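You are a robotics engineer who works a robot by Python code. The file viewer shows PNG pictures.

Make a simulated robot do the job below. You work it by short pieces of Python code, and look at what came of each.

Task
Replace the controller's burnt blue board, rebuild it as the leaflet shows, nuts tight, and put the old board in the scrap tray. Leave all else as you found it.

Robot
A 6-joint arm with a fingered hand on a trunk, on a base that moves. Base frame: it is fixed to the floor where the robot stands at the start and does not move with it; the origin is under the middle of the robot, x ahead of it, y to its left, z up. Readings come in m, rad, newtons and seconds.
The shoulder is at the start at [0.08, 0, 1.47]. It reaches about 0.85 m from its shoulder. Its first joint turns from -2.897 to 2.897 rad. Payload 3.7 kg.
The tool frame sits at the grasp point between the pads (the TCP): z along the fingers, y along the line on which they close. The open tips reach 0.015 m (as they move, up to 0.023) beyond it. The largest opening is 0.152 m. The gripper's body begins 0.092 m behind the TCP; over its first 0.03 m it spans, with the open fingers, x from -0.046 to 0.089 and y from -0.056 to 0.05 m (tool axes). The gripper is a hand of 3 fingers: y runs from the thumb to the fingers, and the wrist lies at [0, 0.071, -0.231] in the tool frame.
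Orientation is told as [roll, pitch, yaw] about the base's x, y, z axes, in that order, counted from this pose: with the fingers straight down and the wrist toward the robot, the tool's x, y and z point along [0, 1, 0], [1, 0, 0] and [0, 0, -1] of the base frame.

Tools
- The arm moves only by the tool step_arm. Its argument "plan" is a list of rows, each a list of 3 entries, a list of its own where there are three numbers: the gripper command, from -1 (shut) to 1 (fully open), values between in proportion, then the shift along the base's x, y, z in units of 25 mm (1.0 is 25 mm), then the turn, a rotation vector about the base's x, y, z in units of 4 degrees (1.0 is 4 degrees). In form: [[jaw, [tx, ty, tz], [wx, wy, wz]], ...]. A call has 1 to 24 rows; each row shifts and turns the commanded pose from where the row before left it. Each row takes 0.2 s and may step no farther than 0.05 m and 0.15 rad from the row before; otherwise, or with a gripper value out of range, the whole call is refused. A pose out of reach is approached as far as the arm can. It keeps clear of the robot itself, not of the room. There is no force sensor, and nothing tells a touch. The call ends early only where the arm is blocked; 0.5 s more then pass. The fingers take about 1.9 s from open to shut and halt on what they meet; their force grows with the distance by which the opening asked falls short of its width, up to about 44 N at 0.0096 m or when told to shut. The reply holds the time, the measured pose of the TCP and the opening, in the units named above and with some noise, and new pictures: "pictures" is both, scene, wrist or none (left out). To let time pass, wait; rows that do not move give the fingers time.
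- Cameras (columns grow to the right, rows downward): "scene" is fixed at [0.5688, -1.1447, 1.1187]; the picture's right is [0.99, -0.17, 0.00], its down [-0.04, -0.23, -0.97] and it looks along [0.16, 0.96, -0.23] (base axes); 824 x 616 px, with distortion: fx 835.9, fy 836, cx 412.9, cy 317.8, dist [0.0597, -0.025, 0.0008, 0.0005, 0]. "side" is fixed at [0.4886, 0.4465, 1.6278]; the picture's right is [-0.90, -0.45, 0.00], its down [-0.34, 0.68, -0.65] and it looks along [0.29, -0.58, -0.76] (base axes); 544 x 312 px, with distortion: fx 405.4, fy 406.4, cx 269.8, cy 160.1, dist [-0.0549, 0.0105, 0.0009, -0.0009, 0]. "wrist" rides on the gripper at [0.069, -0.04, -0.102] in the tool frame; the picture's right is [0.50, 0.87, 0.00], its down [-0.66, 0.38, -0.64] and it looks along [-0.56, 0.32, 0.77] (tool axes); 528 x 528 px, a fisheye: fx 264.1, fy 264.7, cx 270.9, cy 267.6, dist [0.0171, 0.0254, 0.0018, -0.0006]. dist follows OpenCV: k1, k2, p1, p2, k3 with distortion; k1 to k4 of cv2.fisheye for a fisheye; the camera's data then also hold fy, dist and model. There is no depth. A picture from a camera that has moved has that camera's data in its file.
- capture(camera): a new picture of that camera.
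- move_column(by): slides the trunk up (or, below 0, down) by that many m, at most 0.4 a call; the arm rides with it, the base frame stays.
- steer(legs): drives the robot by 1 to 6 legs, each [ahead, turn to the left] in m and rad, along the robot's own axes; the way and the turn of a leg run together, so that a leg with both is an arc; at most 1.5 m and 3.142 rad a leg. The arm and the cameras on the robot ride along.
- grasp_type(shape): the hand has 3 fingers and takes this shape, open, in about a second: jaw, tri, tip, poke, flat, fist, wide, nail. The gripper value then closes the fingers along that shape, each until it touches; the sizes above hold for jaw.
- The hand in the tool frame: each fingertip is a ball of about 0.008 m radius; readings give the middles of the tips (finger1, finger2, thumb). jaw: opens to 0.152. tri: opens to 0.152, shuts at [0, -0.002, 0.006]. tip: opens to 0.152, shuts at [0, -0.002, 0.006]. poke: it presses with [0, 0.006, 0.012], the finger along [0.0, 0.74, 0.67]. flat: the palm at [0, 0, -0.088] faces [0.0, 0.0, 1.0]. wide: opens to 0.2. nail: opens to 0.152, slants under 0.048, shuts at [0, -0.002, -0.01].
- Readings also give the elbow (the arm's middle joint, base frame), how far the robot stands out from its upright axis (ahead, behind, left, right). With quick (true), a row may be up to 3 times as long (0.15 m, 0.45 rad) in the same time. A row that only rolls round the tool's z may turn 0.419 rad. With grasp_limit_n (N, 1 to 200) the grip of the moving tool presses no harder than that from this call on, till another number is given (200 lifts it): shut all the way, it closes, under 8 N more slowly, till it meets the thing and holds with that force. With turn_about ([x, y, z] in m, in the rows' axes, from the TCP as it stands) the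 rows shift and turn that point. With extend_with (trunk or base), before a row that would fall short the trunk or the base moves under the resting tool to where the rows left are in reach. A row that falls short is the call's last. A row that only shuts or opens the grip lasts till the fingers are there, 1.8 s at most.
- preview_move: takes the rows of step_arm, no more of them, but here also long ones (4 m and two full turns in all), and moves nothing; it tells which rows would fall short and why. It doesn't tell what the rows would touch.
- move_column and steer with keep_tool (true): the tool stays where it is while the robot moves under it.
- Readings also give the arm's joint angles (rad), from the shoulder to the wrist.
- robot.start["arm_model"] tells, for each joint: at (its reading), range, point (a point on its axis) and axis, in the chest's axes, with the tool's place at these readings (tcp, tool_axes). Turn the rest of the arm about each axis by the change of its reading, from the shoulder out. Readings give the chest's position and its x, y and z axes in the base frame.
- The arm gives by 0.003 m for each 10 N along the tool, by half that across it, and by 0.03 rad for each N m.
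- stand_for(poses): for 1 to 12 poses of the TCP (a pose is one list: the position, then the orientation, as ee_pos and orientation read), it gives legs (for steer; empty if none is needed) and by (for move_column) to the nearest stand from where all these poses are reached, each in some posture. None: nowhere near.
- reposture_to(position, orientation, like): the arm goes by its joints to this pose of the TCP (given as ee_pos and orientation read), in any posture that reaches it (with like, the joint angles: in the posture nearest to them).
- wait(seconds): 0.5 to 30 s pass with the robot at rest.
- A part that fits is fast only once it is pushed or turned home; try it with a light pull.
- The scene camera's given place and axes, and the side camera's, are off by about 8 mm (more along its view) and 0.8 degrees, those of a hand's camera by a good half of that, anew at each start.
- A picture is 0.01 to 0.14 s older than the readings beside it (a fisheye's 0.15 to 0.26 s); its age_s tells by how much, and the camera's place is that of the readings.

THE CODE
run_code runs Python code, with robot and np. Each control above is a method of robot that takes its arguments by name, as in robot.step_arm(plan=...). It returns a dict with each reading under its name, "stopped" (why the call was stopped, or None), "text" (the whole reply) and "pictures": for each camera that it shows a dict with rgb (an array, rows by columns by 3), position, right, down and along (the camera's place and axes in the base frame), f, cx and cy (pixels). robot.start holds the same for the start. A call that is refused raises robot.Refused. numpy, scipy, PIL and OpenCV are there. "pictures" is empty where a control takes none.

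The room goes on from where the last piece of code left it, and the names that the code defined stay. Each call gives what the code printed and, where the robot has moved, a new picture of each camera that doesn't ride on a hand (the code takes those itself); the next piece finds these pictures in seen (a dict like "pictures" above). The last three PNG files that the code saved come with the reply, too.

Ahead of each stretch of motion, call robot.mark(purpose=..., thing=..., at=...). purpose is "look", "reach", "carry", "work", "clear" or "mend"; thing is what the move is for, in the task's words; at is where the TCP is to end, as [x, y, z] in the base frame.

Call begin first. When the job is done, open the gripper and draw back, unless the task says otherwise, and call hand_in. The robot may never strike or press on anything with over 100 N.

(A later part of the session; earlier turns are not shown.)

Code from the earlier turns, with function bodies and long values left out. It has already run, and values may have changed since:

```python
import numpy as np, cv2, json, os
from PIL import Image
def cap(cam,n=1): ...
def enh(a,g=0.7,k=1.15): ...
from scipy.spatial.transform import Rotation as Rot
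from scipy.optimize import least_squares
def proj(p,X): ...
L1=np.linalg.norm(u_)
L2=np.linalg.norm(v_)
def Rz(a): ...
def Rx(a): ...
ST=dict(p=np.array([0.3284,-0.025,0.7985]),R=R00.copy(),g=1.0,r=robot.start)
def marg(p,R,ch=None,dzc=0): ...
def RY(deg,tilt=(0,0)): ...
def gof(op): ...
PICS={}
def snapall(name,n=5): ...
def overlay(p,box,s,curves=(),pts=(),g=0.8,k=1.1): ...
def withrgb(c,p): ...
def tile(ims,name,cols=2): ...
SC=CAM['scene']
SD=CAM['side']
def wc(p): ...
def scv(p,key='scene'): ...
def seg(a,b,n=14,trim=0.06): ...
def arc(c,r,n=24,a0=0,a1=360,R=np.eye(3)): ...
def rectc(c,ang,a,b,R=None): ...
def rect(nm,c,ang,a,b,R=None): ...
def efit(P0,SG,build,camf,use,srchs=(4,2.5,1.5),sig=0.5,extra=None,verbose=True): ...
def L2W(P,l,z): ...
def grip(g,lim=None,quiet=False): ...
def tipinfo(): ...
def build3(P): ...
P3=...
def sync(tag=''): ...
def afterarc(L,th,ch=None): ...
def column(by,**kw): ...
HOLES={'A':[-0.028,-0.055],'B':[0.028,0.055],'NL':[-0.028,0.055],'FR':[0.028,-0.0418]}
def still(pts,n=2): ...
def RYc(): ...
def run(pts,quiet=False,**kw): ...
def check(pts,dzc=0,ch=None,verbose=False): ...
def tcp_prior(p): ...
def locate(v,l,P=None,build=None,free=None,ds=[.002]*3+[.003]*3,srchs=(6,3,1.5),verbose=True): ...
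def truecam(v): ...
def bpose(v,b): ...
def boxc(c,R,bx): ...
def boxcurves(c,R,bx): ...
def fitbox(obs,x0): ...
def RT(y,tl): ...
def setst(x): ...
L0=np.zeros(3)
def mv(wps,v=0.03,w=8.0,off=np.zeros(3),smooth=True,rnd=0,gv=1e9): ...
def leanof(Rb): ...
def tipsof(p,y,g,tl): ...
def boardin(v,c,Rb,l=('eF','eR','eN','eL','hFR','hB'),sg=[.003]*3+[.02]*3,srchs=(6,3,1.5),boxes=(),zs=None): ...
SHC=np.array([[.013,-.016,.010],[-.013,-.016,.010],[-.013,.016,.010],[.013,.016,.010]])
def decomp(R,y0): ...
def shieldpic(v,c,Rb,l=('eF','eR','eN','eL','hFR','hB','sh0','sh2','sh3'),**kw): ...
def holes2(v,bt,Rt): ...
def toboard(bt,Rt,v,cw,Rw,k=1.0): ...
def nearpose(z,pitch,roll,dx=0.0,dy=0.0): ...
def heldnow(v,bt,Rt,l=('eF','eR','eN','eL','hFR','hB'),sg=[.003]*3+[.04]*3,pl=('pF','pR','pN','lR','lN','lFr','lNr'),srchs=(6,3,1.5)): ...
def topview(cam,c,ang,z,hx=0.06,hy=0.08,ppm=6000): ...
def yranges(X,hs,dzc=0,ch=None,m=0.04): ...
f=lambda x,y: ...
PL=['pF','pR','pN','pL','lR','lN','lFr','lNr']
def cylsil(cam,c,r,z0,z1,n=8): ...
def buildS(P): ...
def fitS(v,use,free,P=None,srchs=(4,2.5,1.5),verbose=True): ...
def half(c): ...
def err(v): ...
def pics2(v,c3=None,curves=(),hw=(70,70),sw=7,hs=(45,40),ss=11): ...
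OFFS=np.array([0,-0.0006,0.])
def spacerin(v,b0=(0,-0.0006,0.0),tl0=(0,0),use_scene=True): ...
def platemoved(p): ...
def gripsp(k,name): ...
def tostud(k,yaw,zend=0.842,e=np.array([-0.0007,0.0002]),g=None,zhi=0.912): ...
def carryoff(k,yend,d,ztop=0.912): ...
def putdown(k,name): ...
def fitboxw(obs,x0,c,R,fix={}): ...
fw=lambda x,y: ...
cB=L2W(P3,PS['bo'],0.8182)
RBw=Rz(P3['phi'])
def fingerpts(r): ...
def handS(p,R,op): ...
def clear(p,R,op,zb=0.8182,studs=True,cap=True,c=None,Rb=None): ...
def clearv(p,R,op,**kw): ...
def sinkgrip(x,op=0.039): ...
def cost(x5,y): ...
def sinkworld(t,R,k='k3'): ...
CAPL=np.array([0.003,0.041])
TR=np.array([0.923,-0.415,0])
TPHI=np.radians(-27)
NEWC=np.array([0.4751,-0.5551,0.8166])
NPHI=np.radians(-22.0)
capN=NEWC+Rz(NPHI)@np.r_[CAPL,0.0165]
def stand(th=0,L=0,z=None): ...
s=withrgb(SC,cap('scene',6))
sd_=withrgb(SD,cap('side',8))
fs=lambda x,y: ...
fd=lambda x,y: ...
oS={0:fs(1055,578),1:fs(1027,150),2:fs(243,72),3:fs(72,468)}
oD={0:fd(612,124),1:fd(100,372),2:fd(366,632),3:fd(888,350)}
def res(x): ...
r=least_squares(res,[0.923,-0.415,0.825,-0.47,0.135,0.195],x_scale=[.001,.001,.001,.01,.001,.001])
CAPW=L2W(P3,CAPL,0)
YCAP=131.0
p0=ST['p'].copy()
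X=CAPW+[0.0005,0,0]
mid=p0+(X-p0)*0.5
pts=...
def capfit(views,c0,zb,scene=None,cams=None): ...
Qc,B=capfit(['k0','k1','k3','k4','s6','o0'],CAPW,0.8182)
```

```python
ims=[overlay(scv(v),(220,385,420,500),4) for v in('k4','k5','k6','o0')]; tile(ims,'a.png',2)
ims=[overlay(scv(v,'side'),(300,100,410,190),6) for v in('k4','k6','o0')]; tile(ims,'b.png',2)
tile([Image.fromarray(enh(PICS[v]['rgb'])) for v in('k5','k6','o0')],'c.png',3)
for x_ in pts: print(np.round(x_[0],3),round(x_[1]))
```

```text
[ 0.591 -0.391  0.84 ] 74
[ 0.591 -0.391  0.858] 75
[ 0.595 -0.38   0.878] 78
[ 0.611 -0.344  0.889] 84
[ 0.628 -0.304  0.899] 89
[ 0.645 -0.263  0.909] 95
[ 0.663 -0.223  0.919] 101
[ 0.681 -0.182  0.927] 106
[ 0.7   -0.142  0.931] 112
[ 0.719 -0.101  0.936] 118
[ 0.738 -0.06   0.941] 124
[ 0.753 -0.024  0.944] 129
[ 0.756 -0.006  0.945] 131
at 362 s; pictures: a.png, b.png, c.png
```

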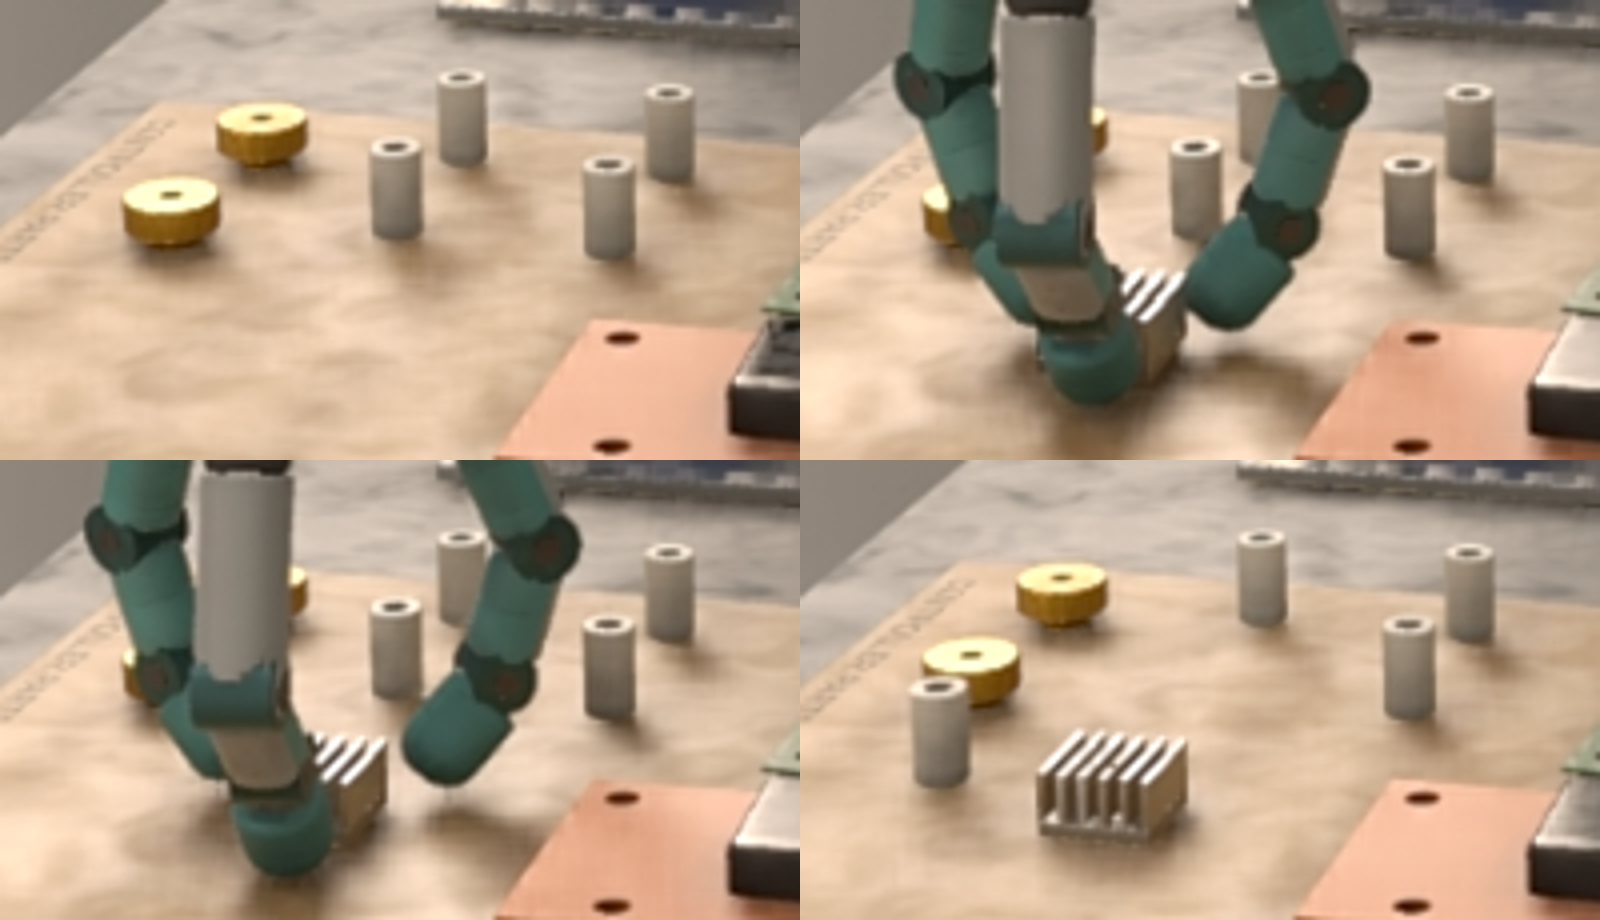

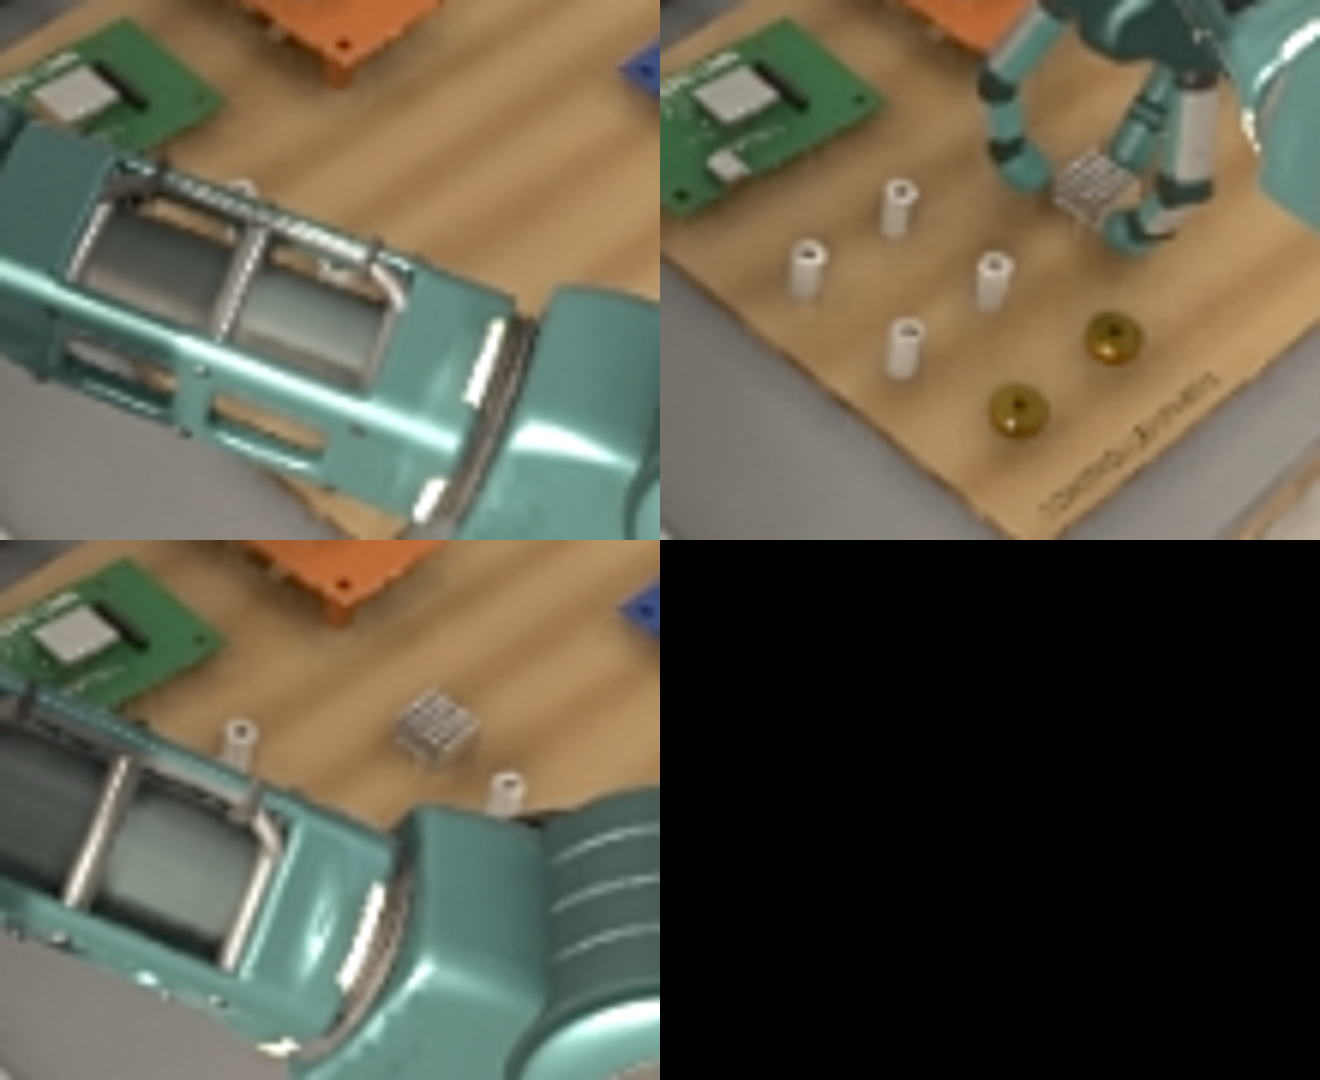

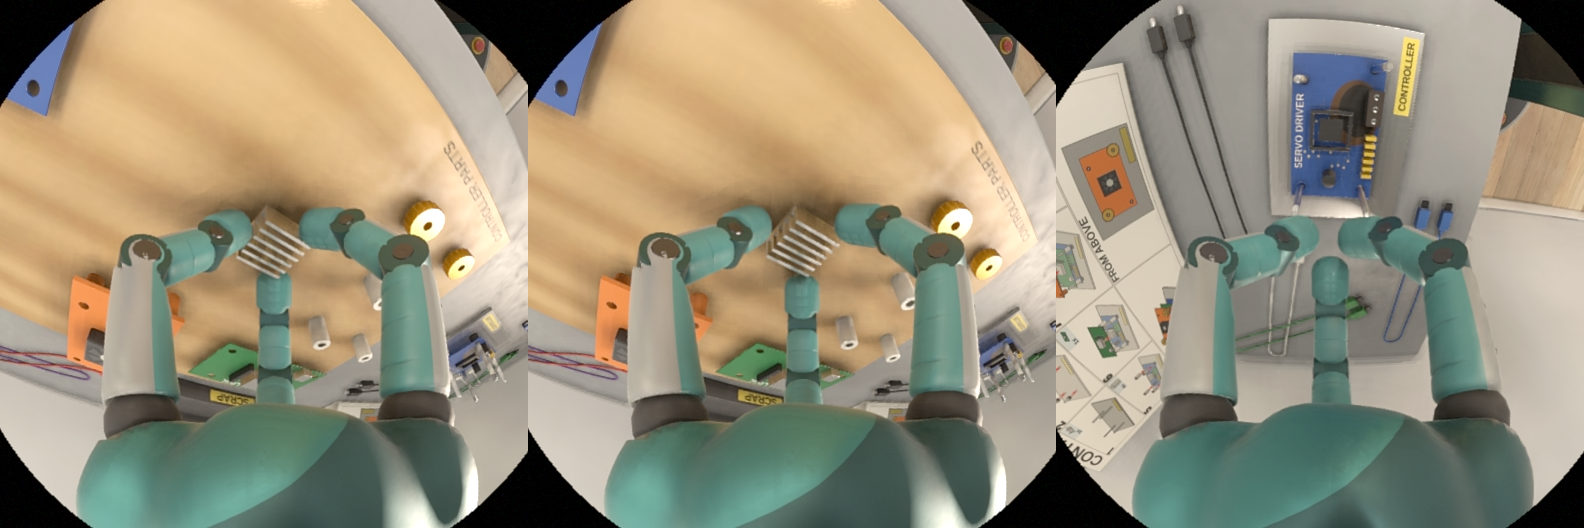

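```python
CAPL=np.array([0.0029,0.0422]); CAPW=np.r_[Qc['c'],0]
column(-0.088)
p=snapall('o1'); Q,t,R=locate('o1',PL,P3,build3,ds=[.002]*3+[.003,.003,.005])
e=err('o1'); X=CAPW-RY(YCAP)@OFFS-e
pts=mv([(X+[0,0,0.843],None,None,None,0.008),(X+[0,0,0.8348],None,None,None,0.004)],smooth=False); run(still(pts,2))
p=snapall('o2'); Q,t,R=locate('o2',PL,P3,build3,ds=[.002]*3+[.003,.003,.005])
print('cap in tool',np.round(R.T@(CAPW+[0,0,0.8182]-t)*1000,1),{k:float(v_) for k,v_ in clear(t,R,0.021,cap=False).items()}); pics2('o2',hw=(80,80),sw=6)
```

```text
sync column [-0.8  0.3  0.2]
t 363.7 cmd [ 0.7559 -0.0057  0.857 ] 131.0 | d(mm) [1.5 0.9 0.7] ori [  0.2   0.1 131.1] open 0.0216 stop None chest z 1.3518
o1 pF:-0.0/0.1(17) pR:-0.5/0.5(2) pN:-1.0/1.0(16) pL:0.1/0.2(9) lR:0.1/0.1(7) lN:0.2/0.2(20) lFr:0.1/0.1(5) lNr:0.0/0.0(5)
o1 true-cmd mm [0.29 0.37 0.78] +- [0.27 0.31 0.24] rot deg [-0.1   0.07  0.13]
t 365.1 cmd [ 0.7554 -0.004   0.834 ] 131.0 | d(mm) [ 0.1 -0.1  1.9] ori [  0.2   0.2 131.1] open 0.0219 stop None chest z 1.3518
o2 pF:-0.0/0.1(15) pN:-1.1/1.1(14) pL:0.1/0.3(9) lR:-0.0/0.0(7) lN:0.1/0.1(18) lFr:0.1/0.1(5) lNr:0.0/0.1(4)
o2 true-cmd mm [-0.02  0.29  1.54] +- [0.23 0.27 0.21] rot deg [-0.15  0.04  0.12]
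cap in tool [-0.3 -0.7 17.4] {'term': 24.4, 'pins': -0.6, 'frame': 3.1, 'board': -0.5, 'A': 56.1, 'B': 9.3, 'NL': 13.6, 'FR': 52.0}
at 365 s; pictures: scene, side, a.png, b.png
```

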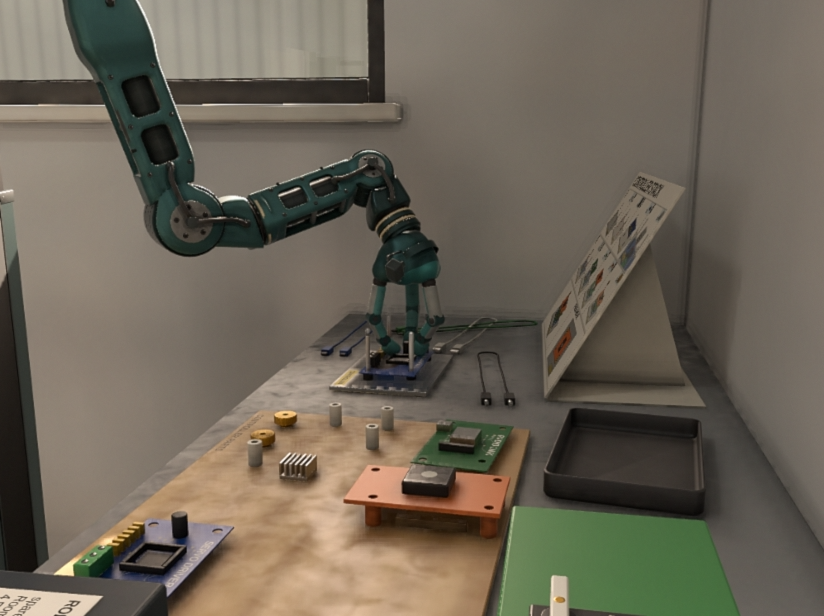

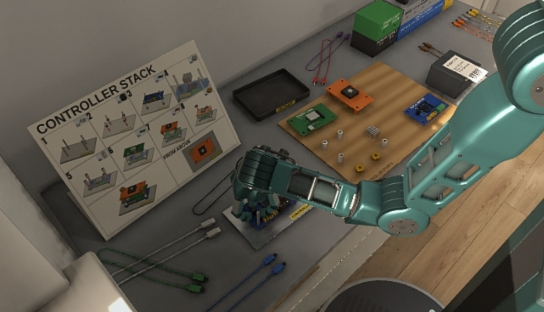

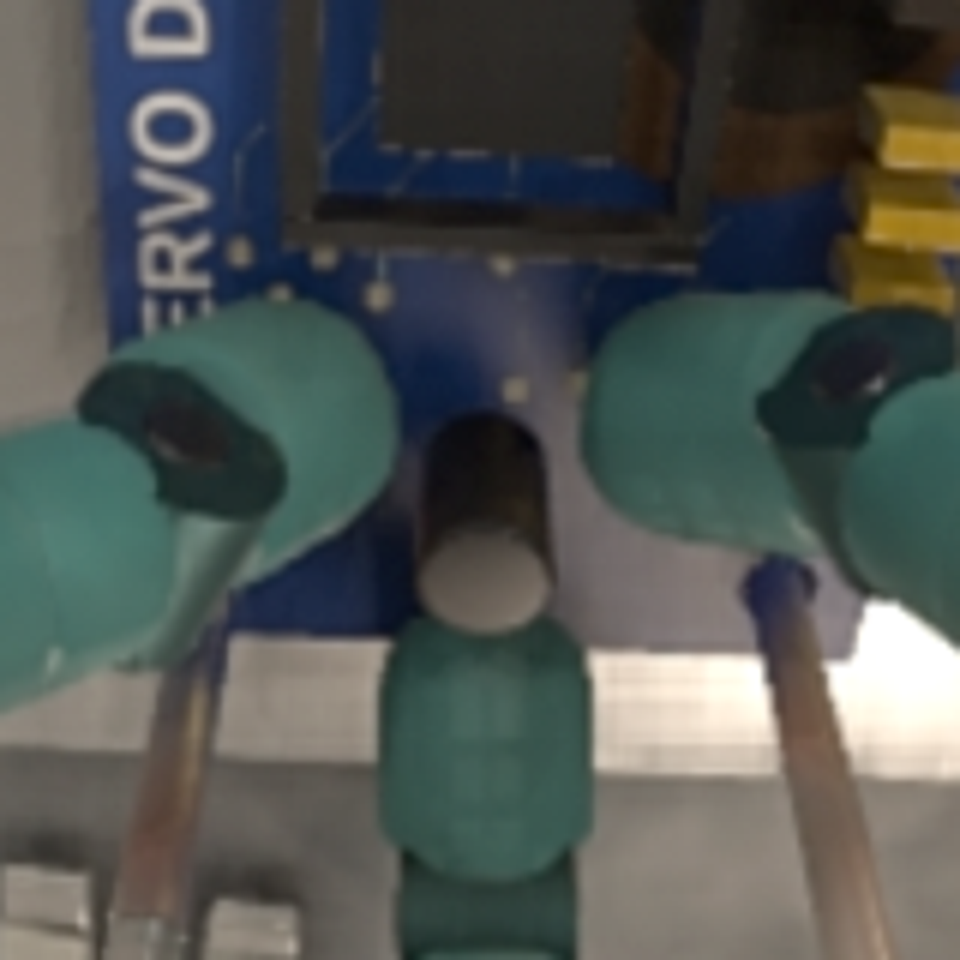

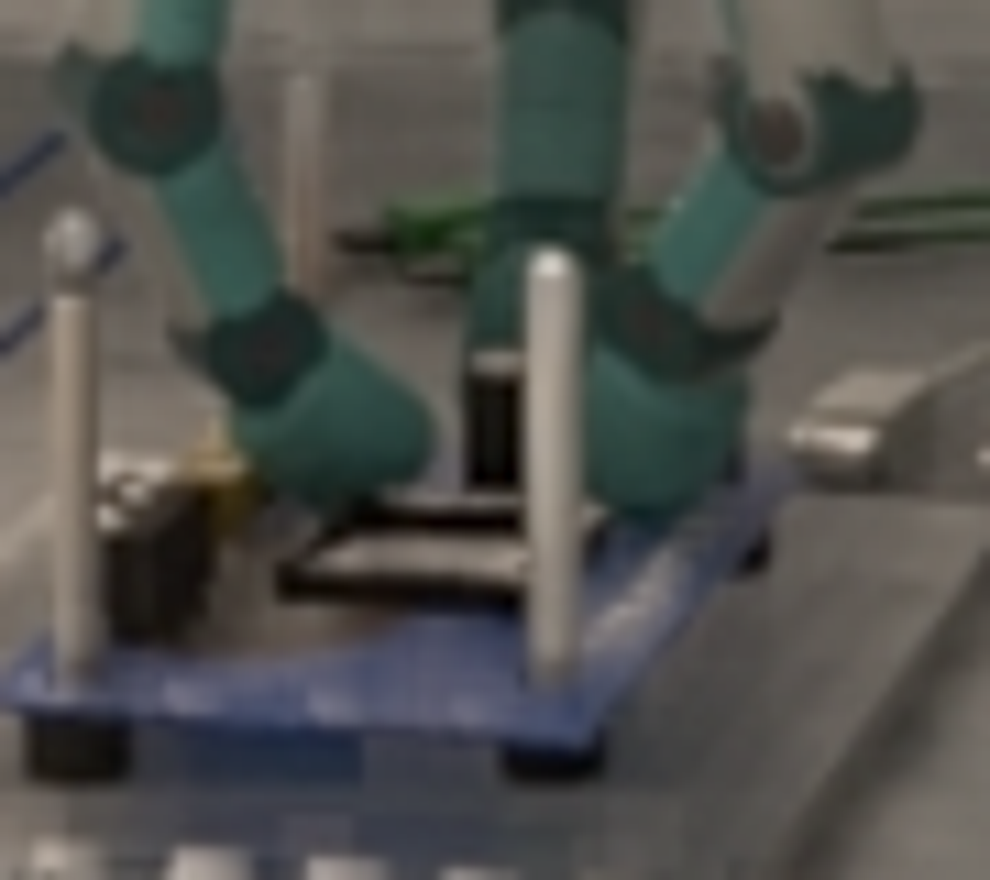

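```python
grip(gof(0.006),14,quiet=True); tipinfo(); sync('grip')
p0=ST['p'].copy()
run([(p0-[0,0,0.0025],ST['yaw'],ST['g'],L0)]*3); tipinfo()
p=snapall('o3'); Q,t,R=locate('o3',PL,P3,build3,ds=[.002]*3+[.003,.003,.005])
BL=('eF','eR','eN','eL')
def buildH(P):
    R=Rot.from_rotvec(P['b'][3:]).as_matrix()@P['RB']; c=P['b'][:3]; B=rect('e',c,0,*P['bs'],R=R)
    for k,h in HOLES.items(): B['h'+k]=arc(c+R@np.r_[h,0],P['rb'],20,R=R)
    B['fan']=arc(c+R@[0,0,0.0125],0.00684,20,R=R)
    for i in range(4): B['sh%d'%i]=seg(c+R@SHC[i],c+R@SHC[(i+1)%4],10,0.1)
    return B
btO,RtO=R.T@(cB-t),R.T@RBw
btO,RtO,x=heldnow('o3',btO,RtO,l=BL,pl=PL,sg=[.001]*3+[.01]*3,srchs=(3,2,1.5))
robot.mark(purpose='carry',thing='old blue board',at=[0.925,-0.365,0.823])
pts=mv([(p0+[0,0,0.011],)],v=0.004,smooth=False); run(still(pts,2)); tipinfo()
p=snapall('o4'); pics2('o4',hs=(55,40),ss=10); bt,Rt,x=heldnow('o4',btO,RtO,l=BL,pl=PL,sg=[.002]*3+[.05]*3,srchs=(7,3,1.5))
```

```text
tips [[12.6, 6.9, 5.8], [-11.5, 6.9, 6.0], [0.2, -13.5, 5.9]] centre [0.5 0.3] r 13.8
sync grip [ 0.3  0.6 -0.3]
t 366.6 cmd [ 0.7557 -0.0034  0.8312] 131.0 | d(mm) [ 0.9 -2.   2.2] ori [  0.2   0.4 131. ] open 0.0109 stop None chest z 1.3512
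tips [[9.3, 6.4, 5.5], [-10.9, 6.1, 4.4], [0.1, -10.7, 5.0]] centre [-0.7  0.8] r 11.5
o3 pF:0.0/0.1(15) pN:-0.9/0.9(14) pL:-0.1/0.3(8) lR:-0.0/0.1(6) lN:0.2/0.2(18) lFr:0.1/0.1(5) lNr:0.1/0.1(4)
o3 true-cmd mm [ 0.01 -0.96  3.37] +- [0.22 0.28 0.21] rot deg [-0.17 -0.02  0.16]
o3 eF:0.1/0.2(16) eR:-0.1/0.1(14) eN:0.4/0.6(12) eL:-0.1/0.1(5)
o3 board in tool mm [ 37.93 -15.09  16.69] +- [0.14 0.15 0.26] rot deg [-0.11 -0.02 -0.09] +- [0.47 0.36 0.16] rb 3.9
o3 pF:0.0/0.1(15) pN:-0.9/0.9(14) pL:-0.1/0.3(8) lR:-0.0/0.1(6) lN:0.2/0.2(18) lFr:0.1/0.1(5) lNr:0.1/0.1(4)
o3 true-cmd mm [ 0.01 -0.96  3.37] +- [0.22 0.28 0.21] rot deg [-0.17 -0.02  0.16]
A[-0.5, 1.4, 818.0] B[-0.7, 1.5, 818.0] NL[-0.7, 1.4, 818.1] FR[-0.5, 1.5, 817.9] | shift mm [-0.57  1.43] yaw 0.09
t 367.9 cmd [ 0.7557 -0.0034  0.8447] 131.0 | d(mm) [-1.5 -1.8 -0.5] ori [  0.2   0.  131.1] open 0.0108 stop None chest z 1.3517
tips [[9.3, 6.4, 5.5], [-9.3, 5.4, 5.1], [-0.6, -12.3, 4.5]] centre [ 0.4 -0.8] r 11.5
o4 eF:0.0/0.2(16) eR:-0.0/0.2(14) eN:-0.0/1.0(9) eL:-0.2/0.6(4)
o4 board in tool mm [ 36.11 -14.53  18.01] +- [0.23 0.37 0.55] rot deg [-0.74  0.01  0.61] +- [1.54 1.04 0.22] rb 3.9
o4 pF:-0.1/0.1(16) pN:-0.9/0.9(16) pL:0.1/0.1(7) lR:0.0/0.0(7) lN:0.1/0.2(20) lFr:0.2/0.2(5) lNr:0.0/0.1(5)
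o4 true-cmd mm [-0.88 -1.52 -0.36] +- [0.25 0.29 0.22] rot deg [-0.11  0.12  0.09]
A[-1.5, 2.7, 826.5] B[-0.4, 2.2, 826.4] NL[-0.4, 2.7, 827.3] FR[-1.4, 2.2, 825.7] | shift mm [-0.97  2.44] yaw -0.6
at 368 s; pictures: scene, side, b.png, a.png
```

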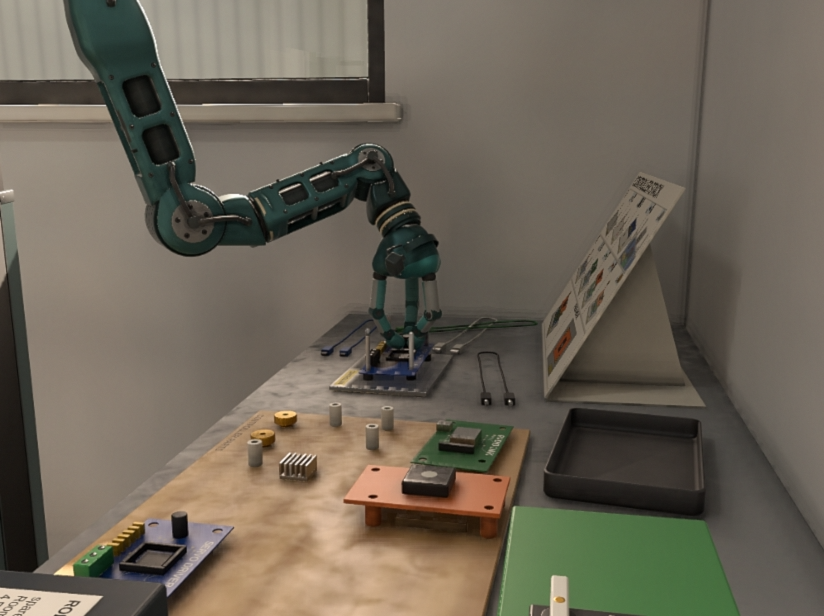

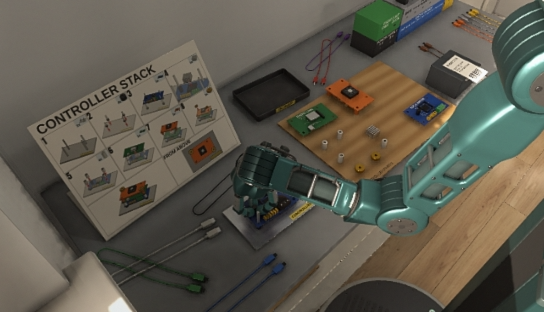

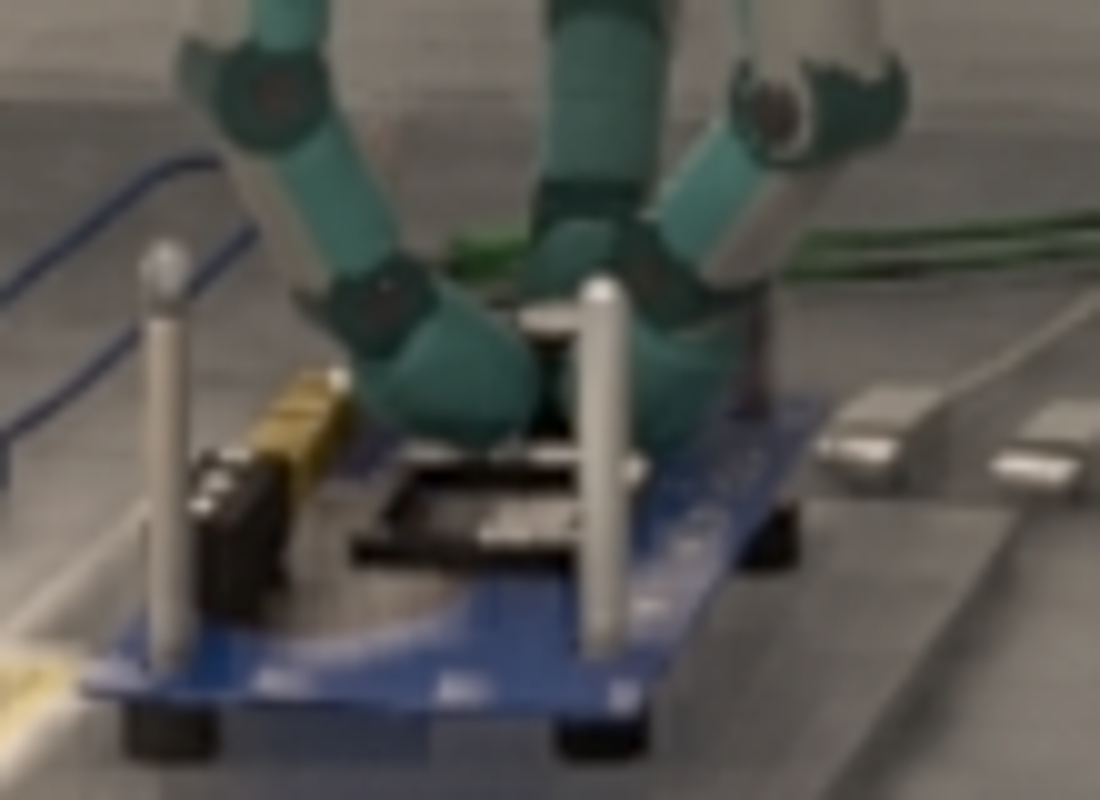

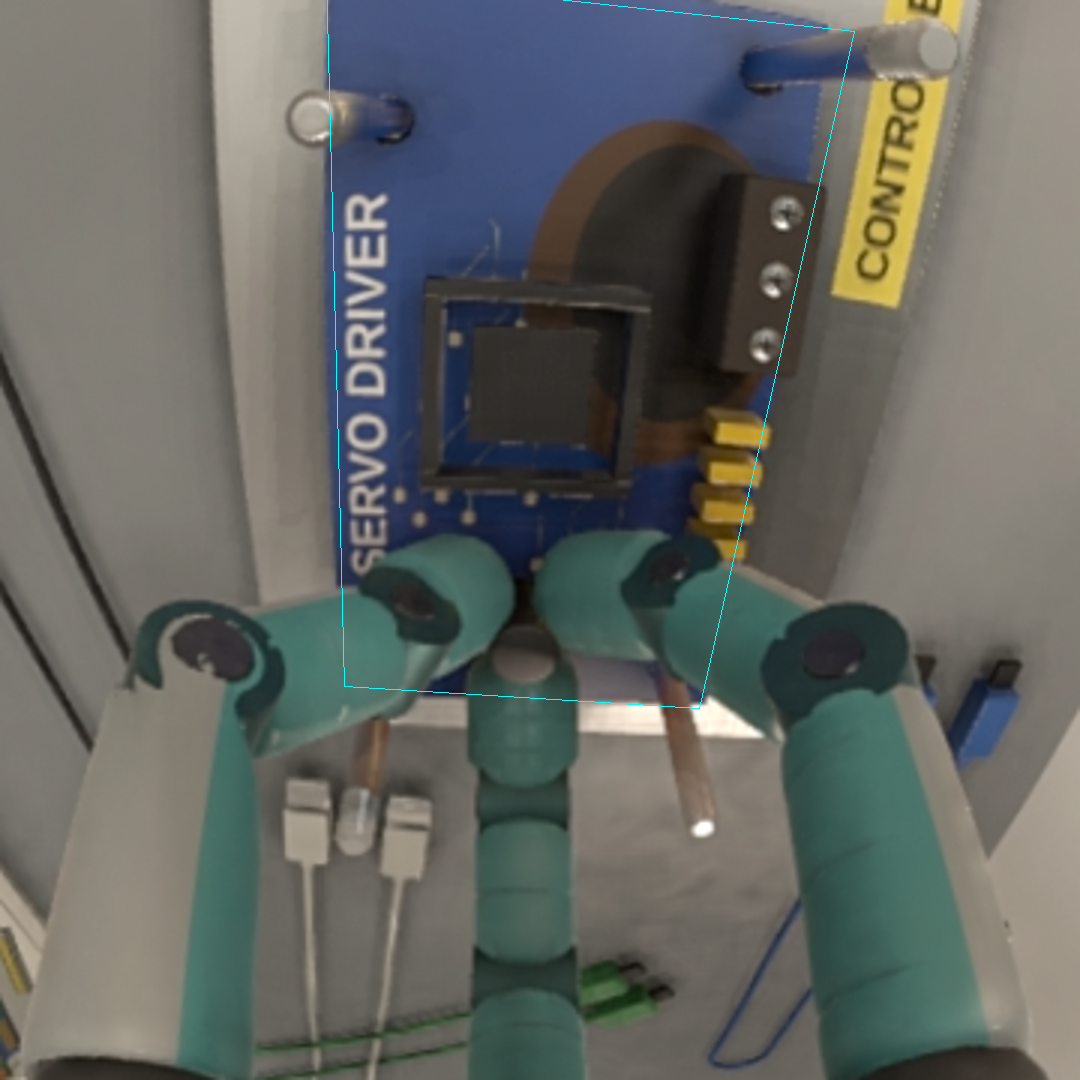

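```python
def bluemodel(c,R):
    B=rect('e',c,0,0.076,0.130,R=R)
    for k,h in HOLES.items(): B['h'+k]=arc(c+R@np.r_[h,0],0.0038,20,R=R)
    B.update(rect('f',c+R@[FRM[0],FRM[1],FRM[4]],0,FRM[2],FRM[3],R=R))
    B['cap']=arc(c+R@np.r_[CAPL,0.018],0.0058,20,R=R)
    B.update(rect('u',c+R@[0,0,-0.0016],0,0.076,0.130,R=R))
    return B
FRM=[0.0035,0.0,0.0344,0.0344,0.0055]
def bluefit(v,c0,R0,use,sg=[.002]*3+[.04]*3,srchs=(6,3,1.5),draw=True):
    cams={'w':truecam(v) if 'pose' in PICS[v] else wc(v),'c':scv(v)}
    un=lambda P:(c0+P['d'][:3],Rot.from_rotvec(P['d'][3:]).as_matrix()@R0)
    Q,S=efit(dict(d=np.zeros(6)),dict(d=sg),lambda P:bluemodel(*un(P)),lambda P,k:cams[k],use,srchs=srchs); c,R=un(Q)
    Rl=RBw.T@R; print('centre local',np.round((c-np.r_[P3['c'],0])@RBw*1000,1),'pitch(far up)',round(np.degrees(np.arcsin(Rl[2,0])),1),'roll(left up)',round(np.degrees(np.arcsin(Rl[2,1])),1),'+-',np.round(S['d'][:3]*1000,1),np.round(np.degrees(S['d'][3:]),1))
    if draw:
        B=bluemodel(c,R); cv_=[B[k][0] for k in B if k[0]!='u']
        overlay(cams['w'],(170,0,410,290),4,cv_).save('a.png'); u=proj(cams['c'],c)[0].astype(int); overlay(cams['c'],(u[0]-55,u[1]-45,u[0]+55,u[1]+35),10,[B[k][0] for k in('eR','eF','eN','fR')]).save('b.png')
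    return c,R
def intool(v,c,R): t,Rr=PICS[v].get('pose') or tcp_prior(PICS[v]); return Rr.T@(c-t),Rr.T@R
BU={'w':['eF','eR','eN','eL','fF','fN','fL','cap','hFR','hA'],'c':['eR']}
c3_,R3_=bluefit('o3',cB,RBw,BU,sg=[.001]*3+[.01]*3,srchs=(3,2,1.5),draw=False)
R0_=RBw@Rx(np.radians(5)); c0_=L2W(P3,[0,-0.055],0.8185)+R0_@[0,0.055,0]
c4,R4=bluefit('o4',c0_,R0_,BU); bt,Rt=intool('o4',c4,R4); holes2('o4',bt,Rt)
```

```text
w eF:-0.0/0.1(16) eR:-0.1/0.2(14) eN:0.2/0.6(12) eL:-0.8/1.0(6) fF:1.6/1.6(6) fN:0.1/0.2(16) fL:0.5/0.5(14) cap:-1.6/1.6(1) hFR:-0.2/0.5(17) hA:-0.2/0.3(16)
c eR:0.3/0.3(14)
centre local [ -0.6   1.4 818.4] pitch(far up) 0.1 roll(left up) 0.4 +- [0.1 0.1 0.2] [0.3 0.4 0.1]
w eF:0.1/0.2(17) eR:-0.0/0.2(14) eN:-0.1/0.4(12) eL:-0.4/0.4(6) fF:1.8/1.8(9) fN:0.2/0.3(17) fL:0.3/0.3(14) cap:0.5/0.5(1) hFR:-0.1/0.2(15) hA:-0.0/0.3(16)
c eR:0.2/0.3(14)
centre local [ -0.7   1.  824.2] pitch(far up) 0.9 roll(left up) 5.0 +- [0.1 0.1 0.2] [0.3 0.4 0.1]
A[-0.6, 1.1, 818.9] B[-0.9, 0.8, 829.4] NL[-0.9, 0.7, 828.5] FR[-0.6, 1.2, 821.0] | shift mm [-0.75  0.96] yaw 0.12
at 368 s; pictures: a.png, b.png
```

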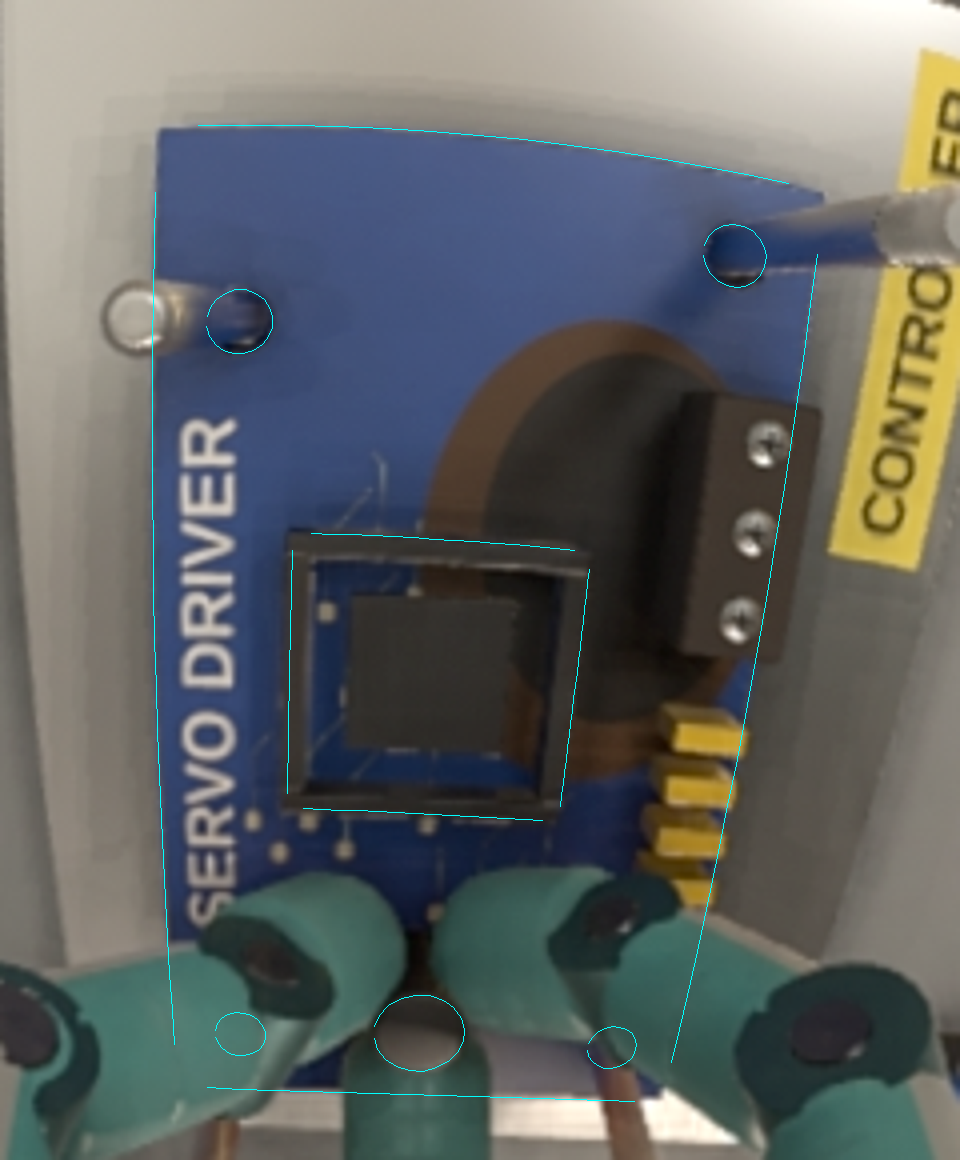

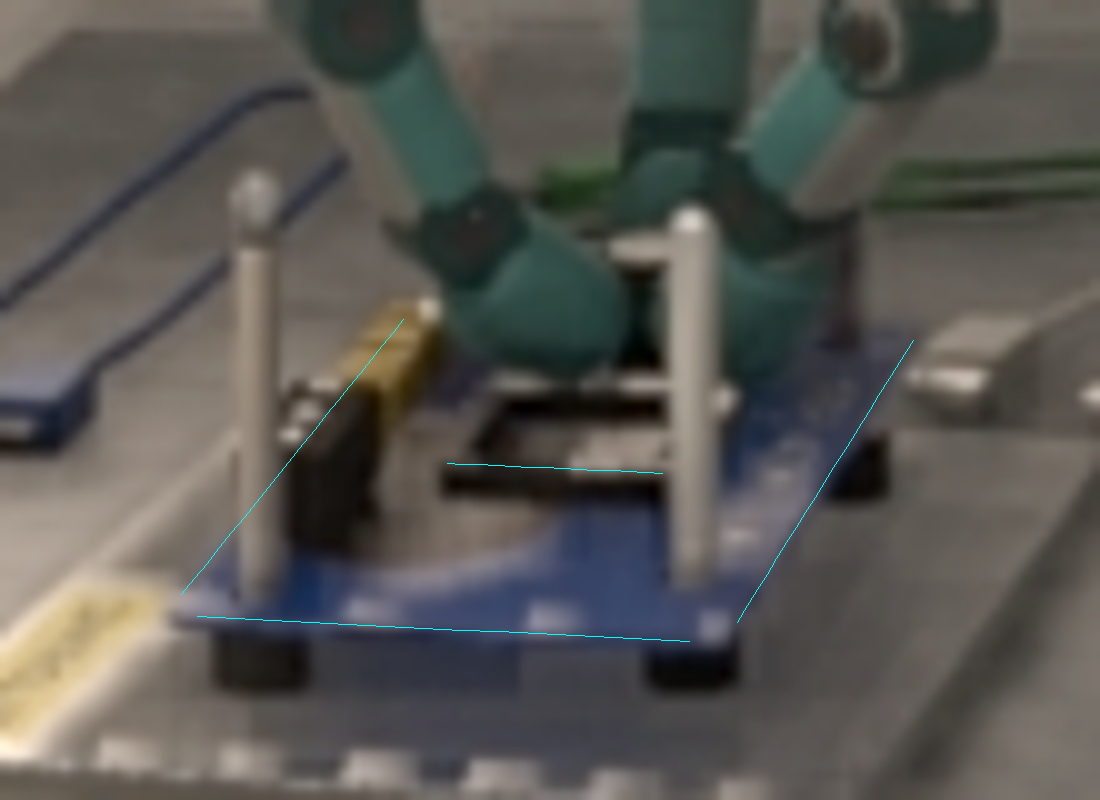

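```python
GP=np.array([0,-0.0006,0.005])   # grip point in the tool
gp=ST['p']+RYc()@GP
pts=mv([(gp+RBw@[0.0009,0.0001,0.0],None,None,RBw@[-8,0,0])],w=2.5,off=GP,smooth=False); print(len(pts),check(pts)); run(still(pts,2)); tipinfo()
def blook(v,bt,Rt,roll=0.0,**kw):
    p=snapall(v); Q,t,R=locate(v,PL,P3,build3,ds=[.002]*3+[.003,.003,.005],verbose=False)
    c0,R0=t+R@bt,R@Rt; g_=t+R@GP; Rr=RBw@Rx(np.radians(roll))@RBw.T; c0=g_+Rr@(c0-g_); R0=Rr@R0
    c,Rb=bluefit(v,c0,R0,BU,**kw); bt,Rt=intool(v,c,Rb); x=holes2(v,bt,Rt); return bt,Rt,x
bt,Rt,x=blook('o5',bt,Rt,roll=4.0,sg=[.002]*3+[.06]*3,srchs=(8,4,2,1.5))
```

```text
4 0.374
t 369.2 cmd [ 0.7568 -0.003   0.8446] 131.0 | d(mm) [ 0.8 -0.2  1.6] ori [  7.6   3.6 131.5] open 0.0108 stop None chest z 1.3518
tips [[9.3, 6.4, 5.5], [-9.3, 5.4, 5.1], [0.7, -10.8, 4.6]] centre [0.3 0.1] r 11.0
o5 true-cmd mm [-0.22 -0.16  1.76] +- [0.26 0.32 0.26] rot deg [-0.21  0.22  0.05]
w eF:-0.2/0.4(17) eR:0.1/0.2(14) eN:-0.0/0.1(11) eL:-0.2/0.2(4) fF:0.2/0.2(20) fN:1.1/1.1(2) fL:0.7/0.7(8) cap:-0.2/0.6(5) hFR:0.1/0.5(16) hA:-0.2/0.3(17)
c eR:0.4/0.5(13)
centre local [  0.7   0.8 832.4] pitch(far up) -2.8 roll(left up) -4.7 +- [0.1 0.1 0.2] [0.3 0.4 0.1]
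A[0.4, 1.3, 838.2] B[0.9, 0.4, 826.5] NL[1.0, 0.9, 829.3] FR[0.4, 0.7, 834.4] | shift mm [0.65 0.83] yaw -0.35
at 369 s; pictures: scene, side, a.png, b.png
```

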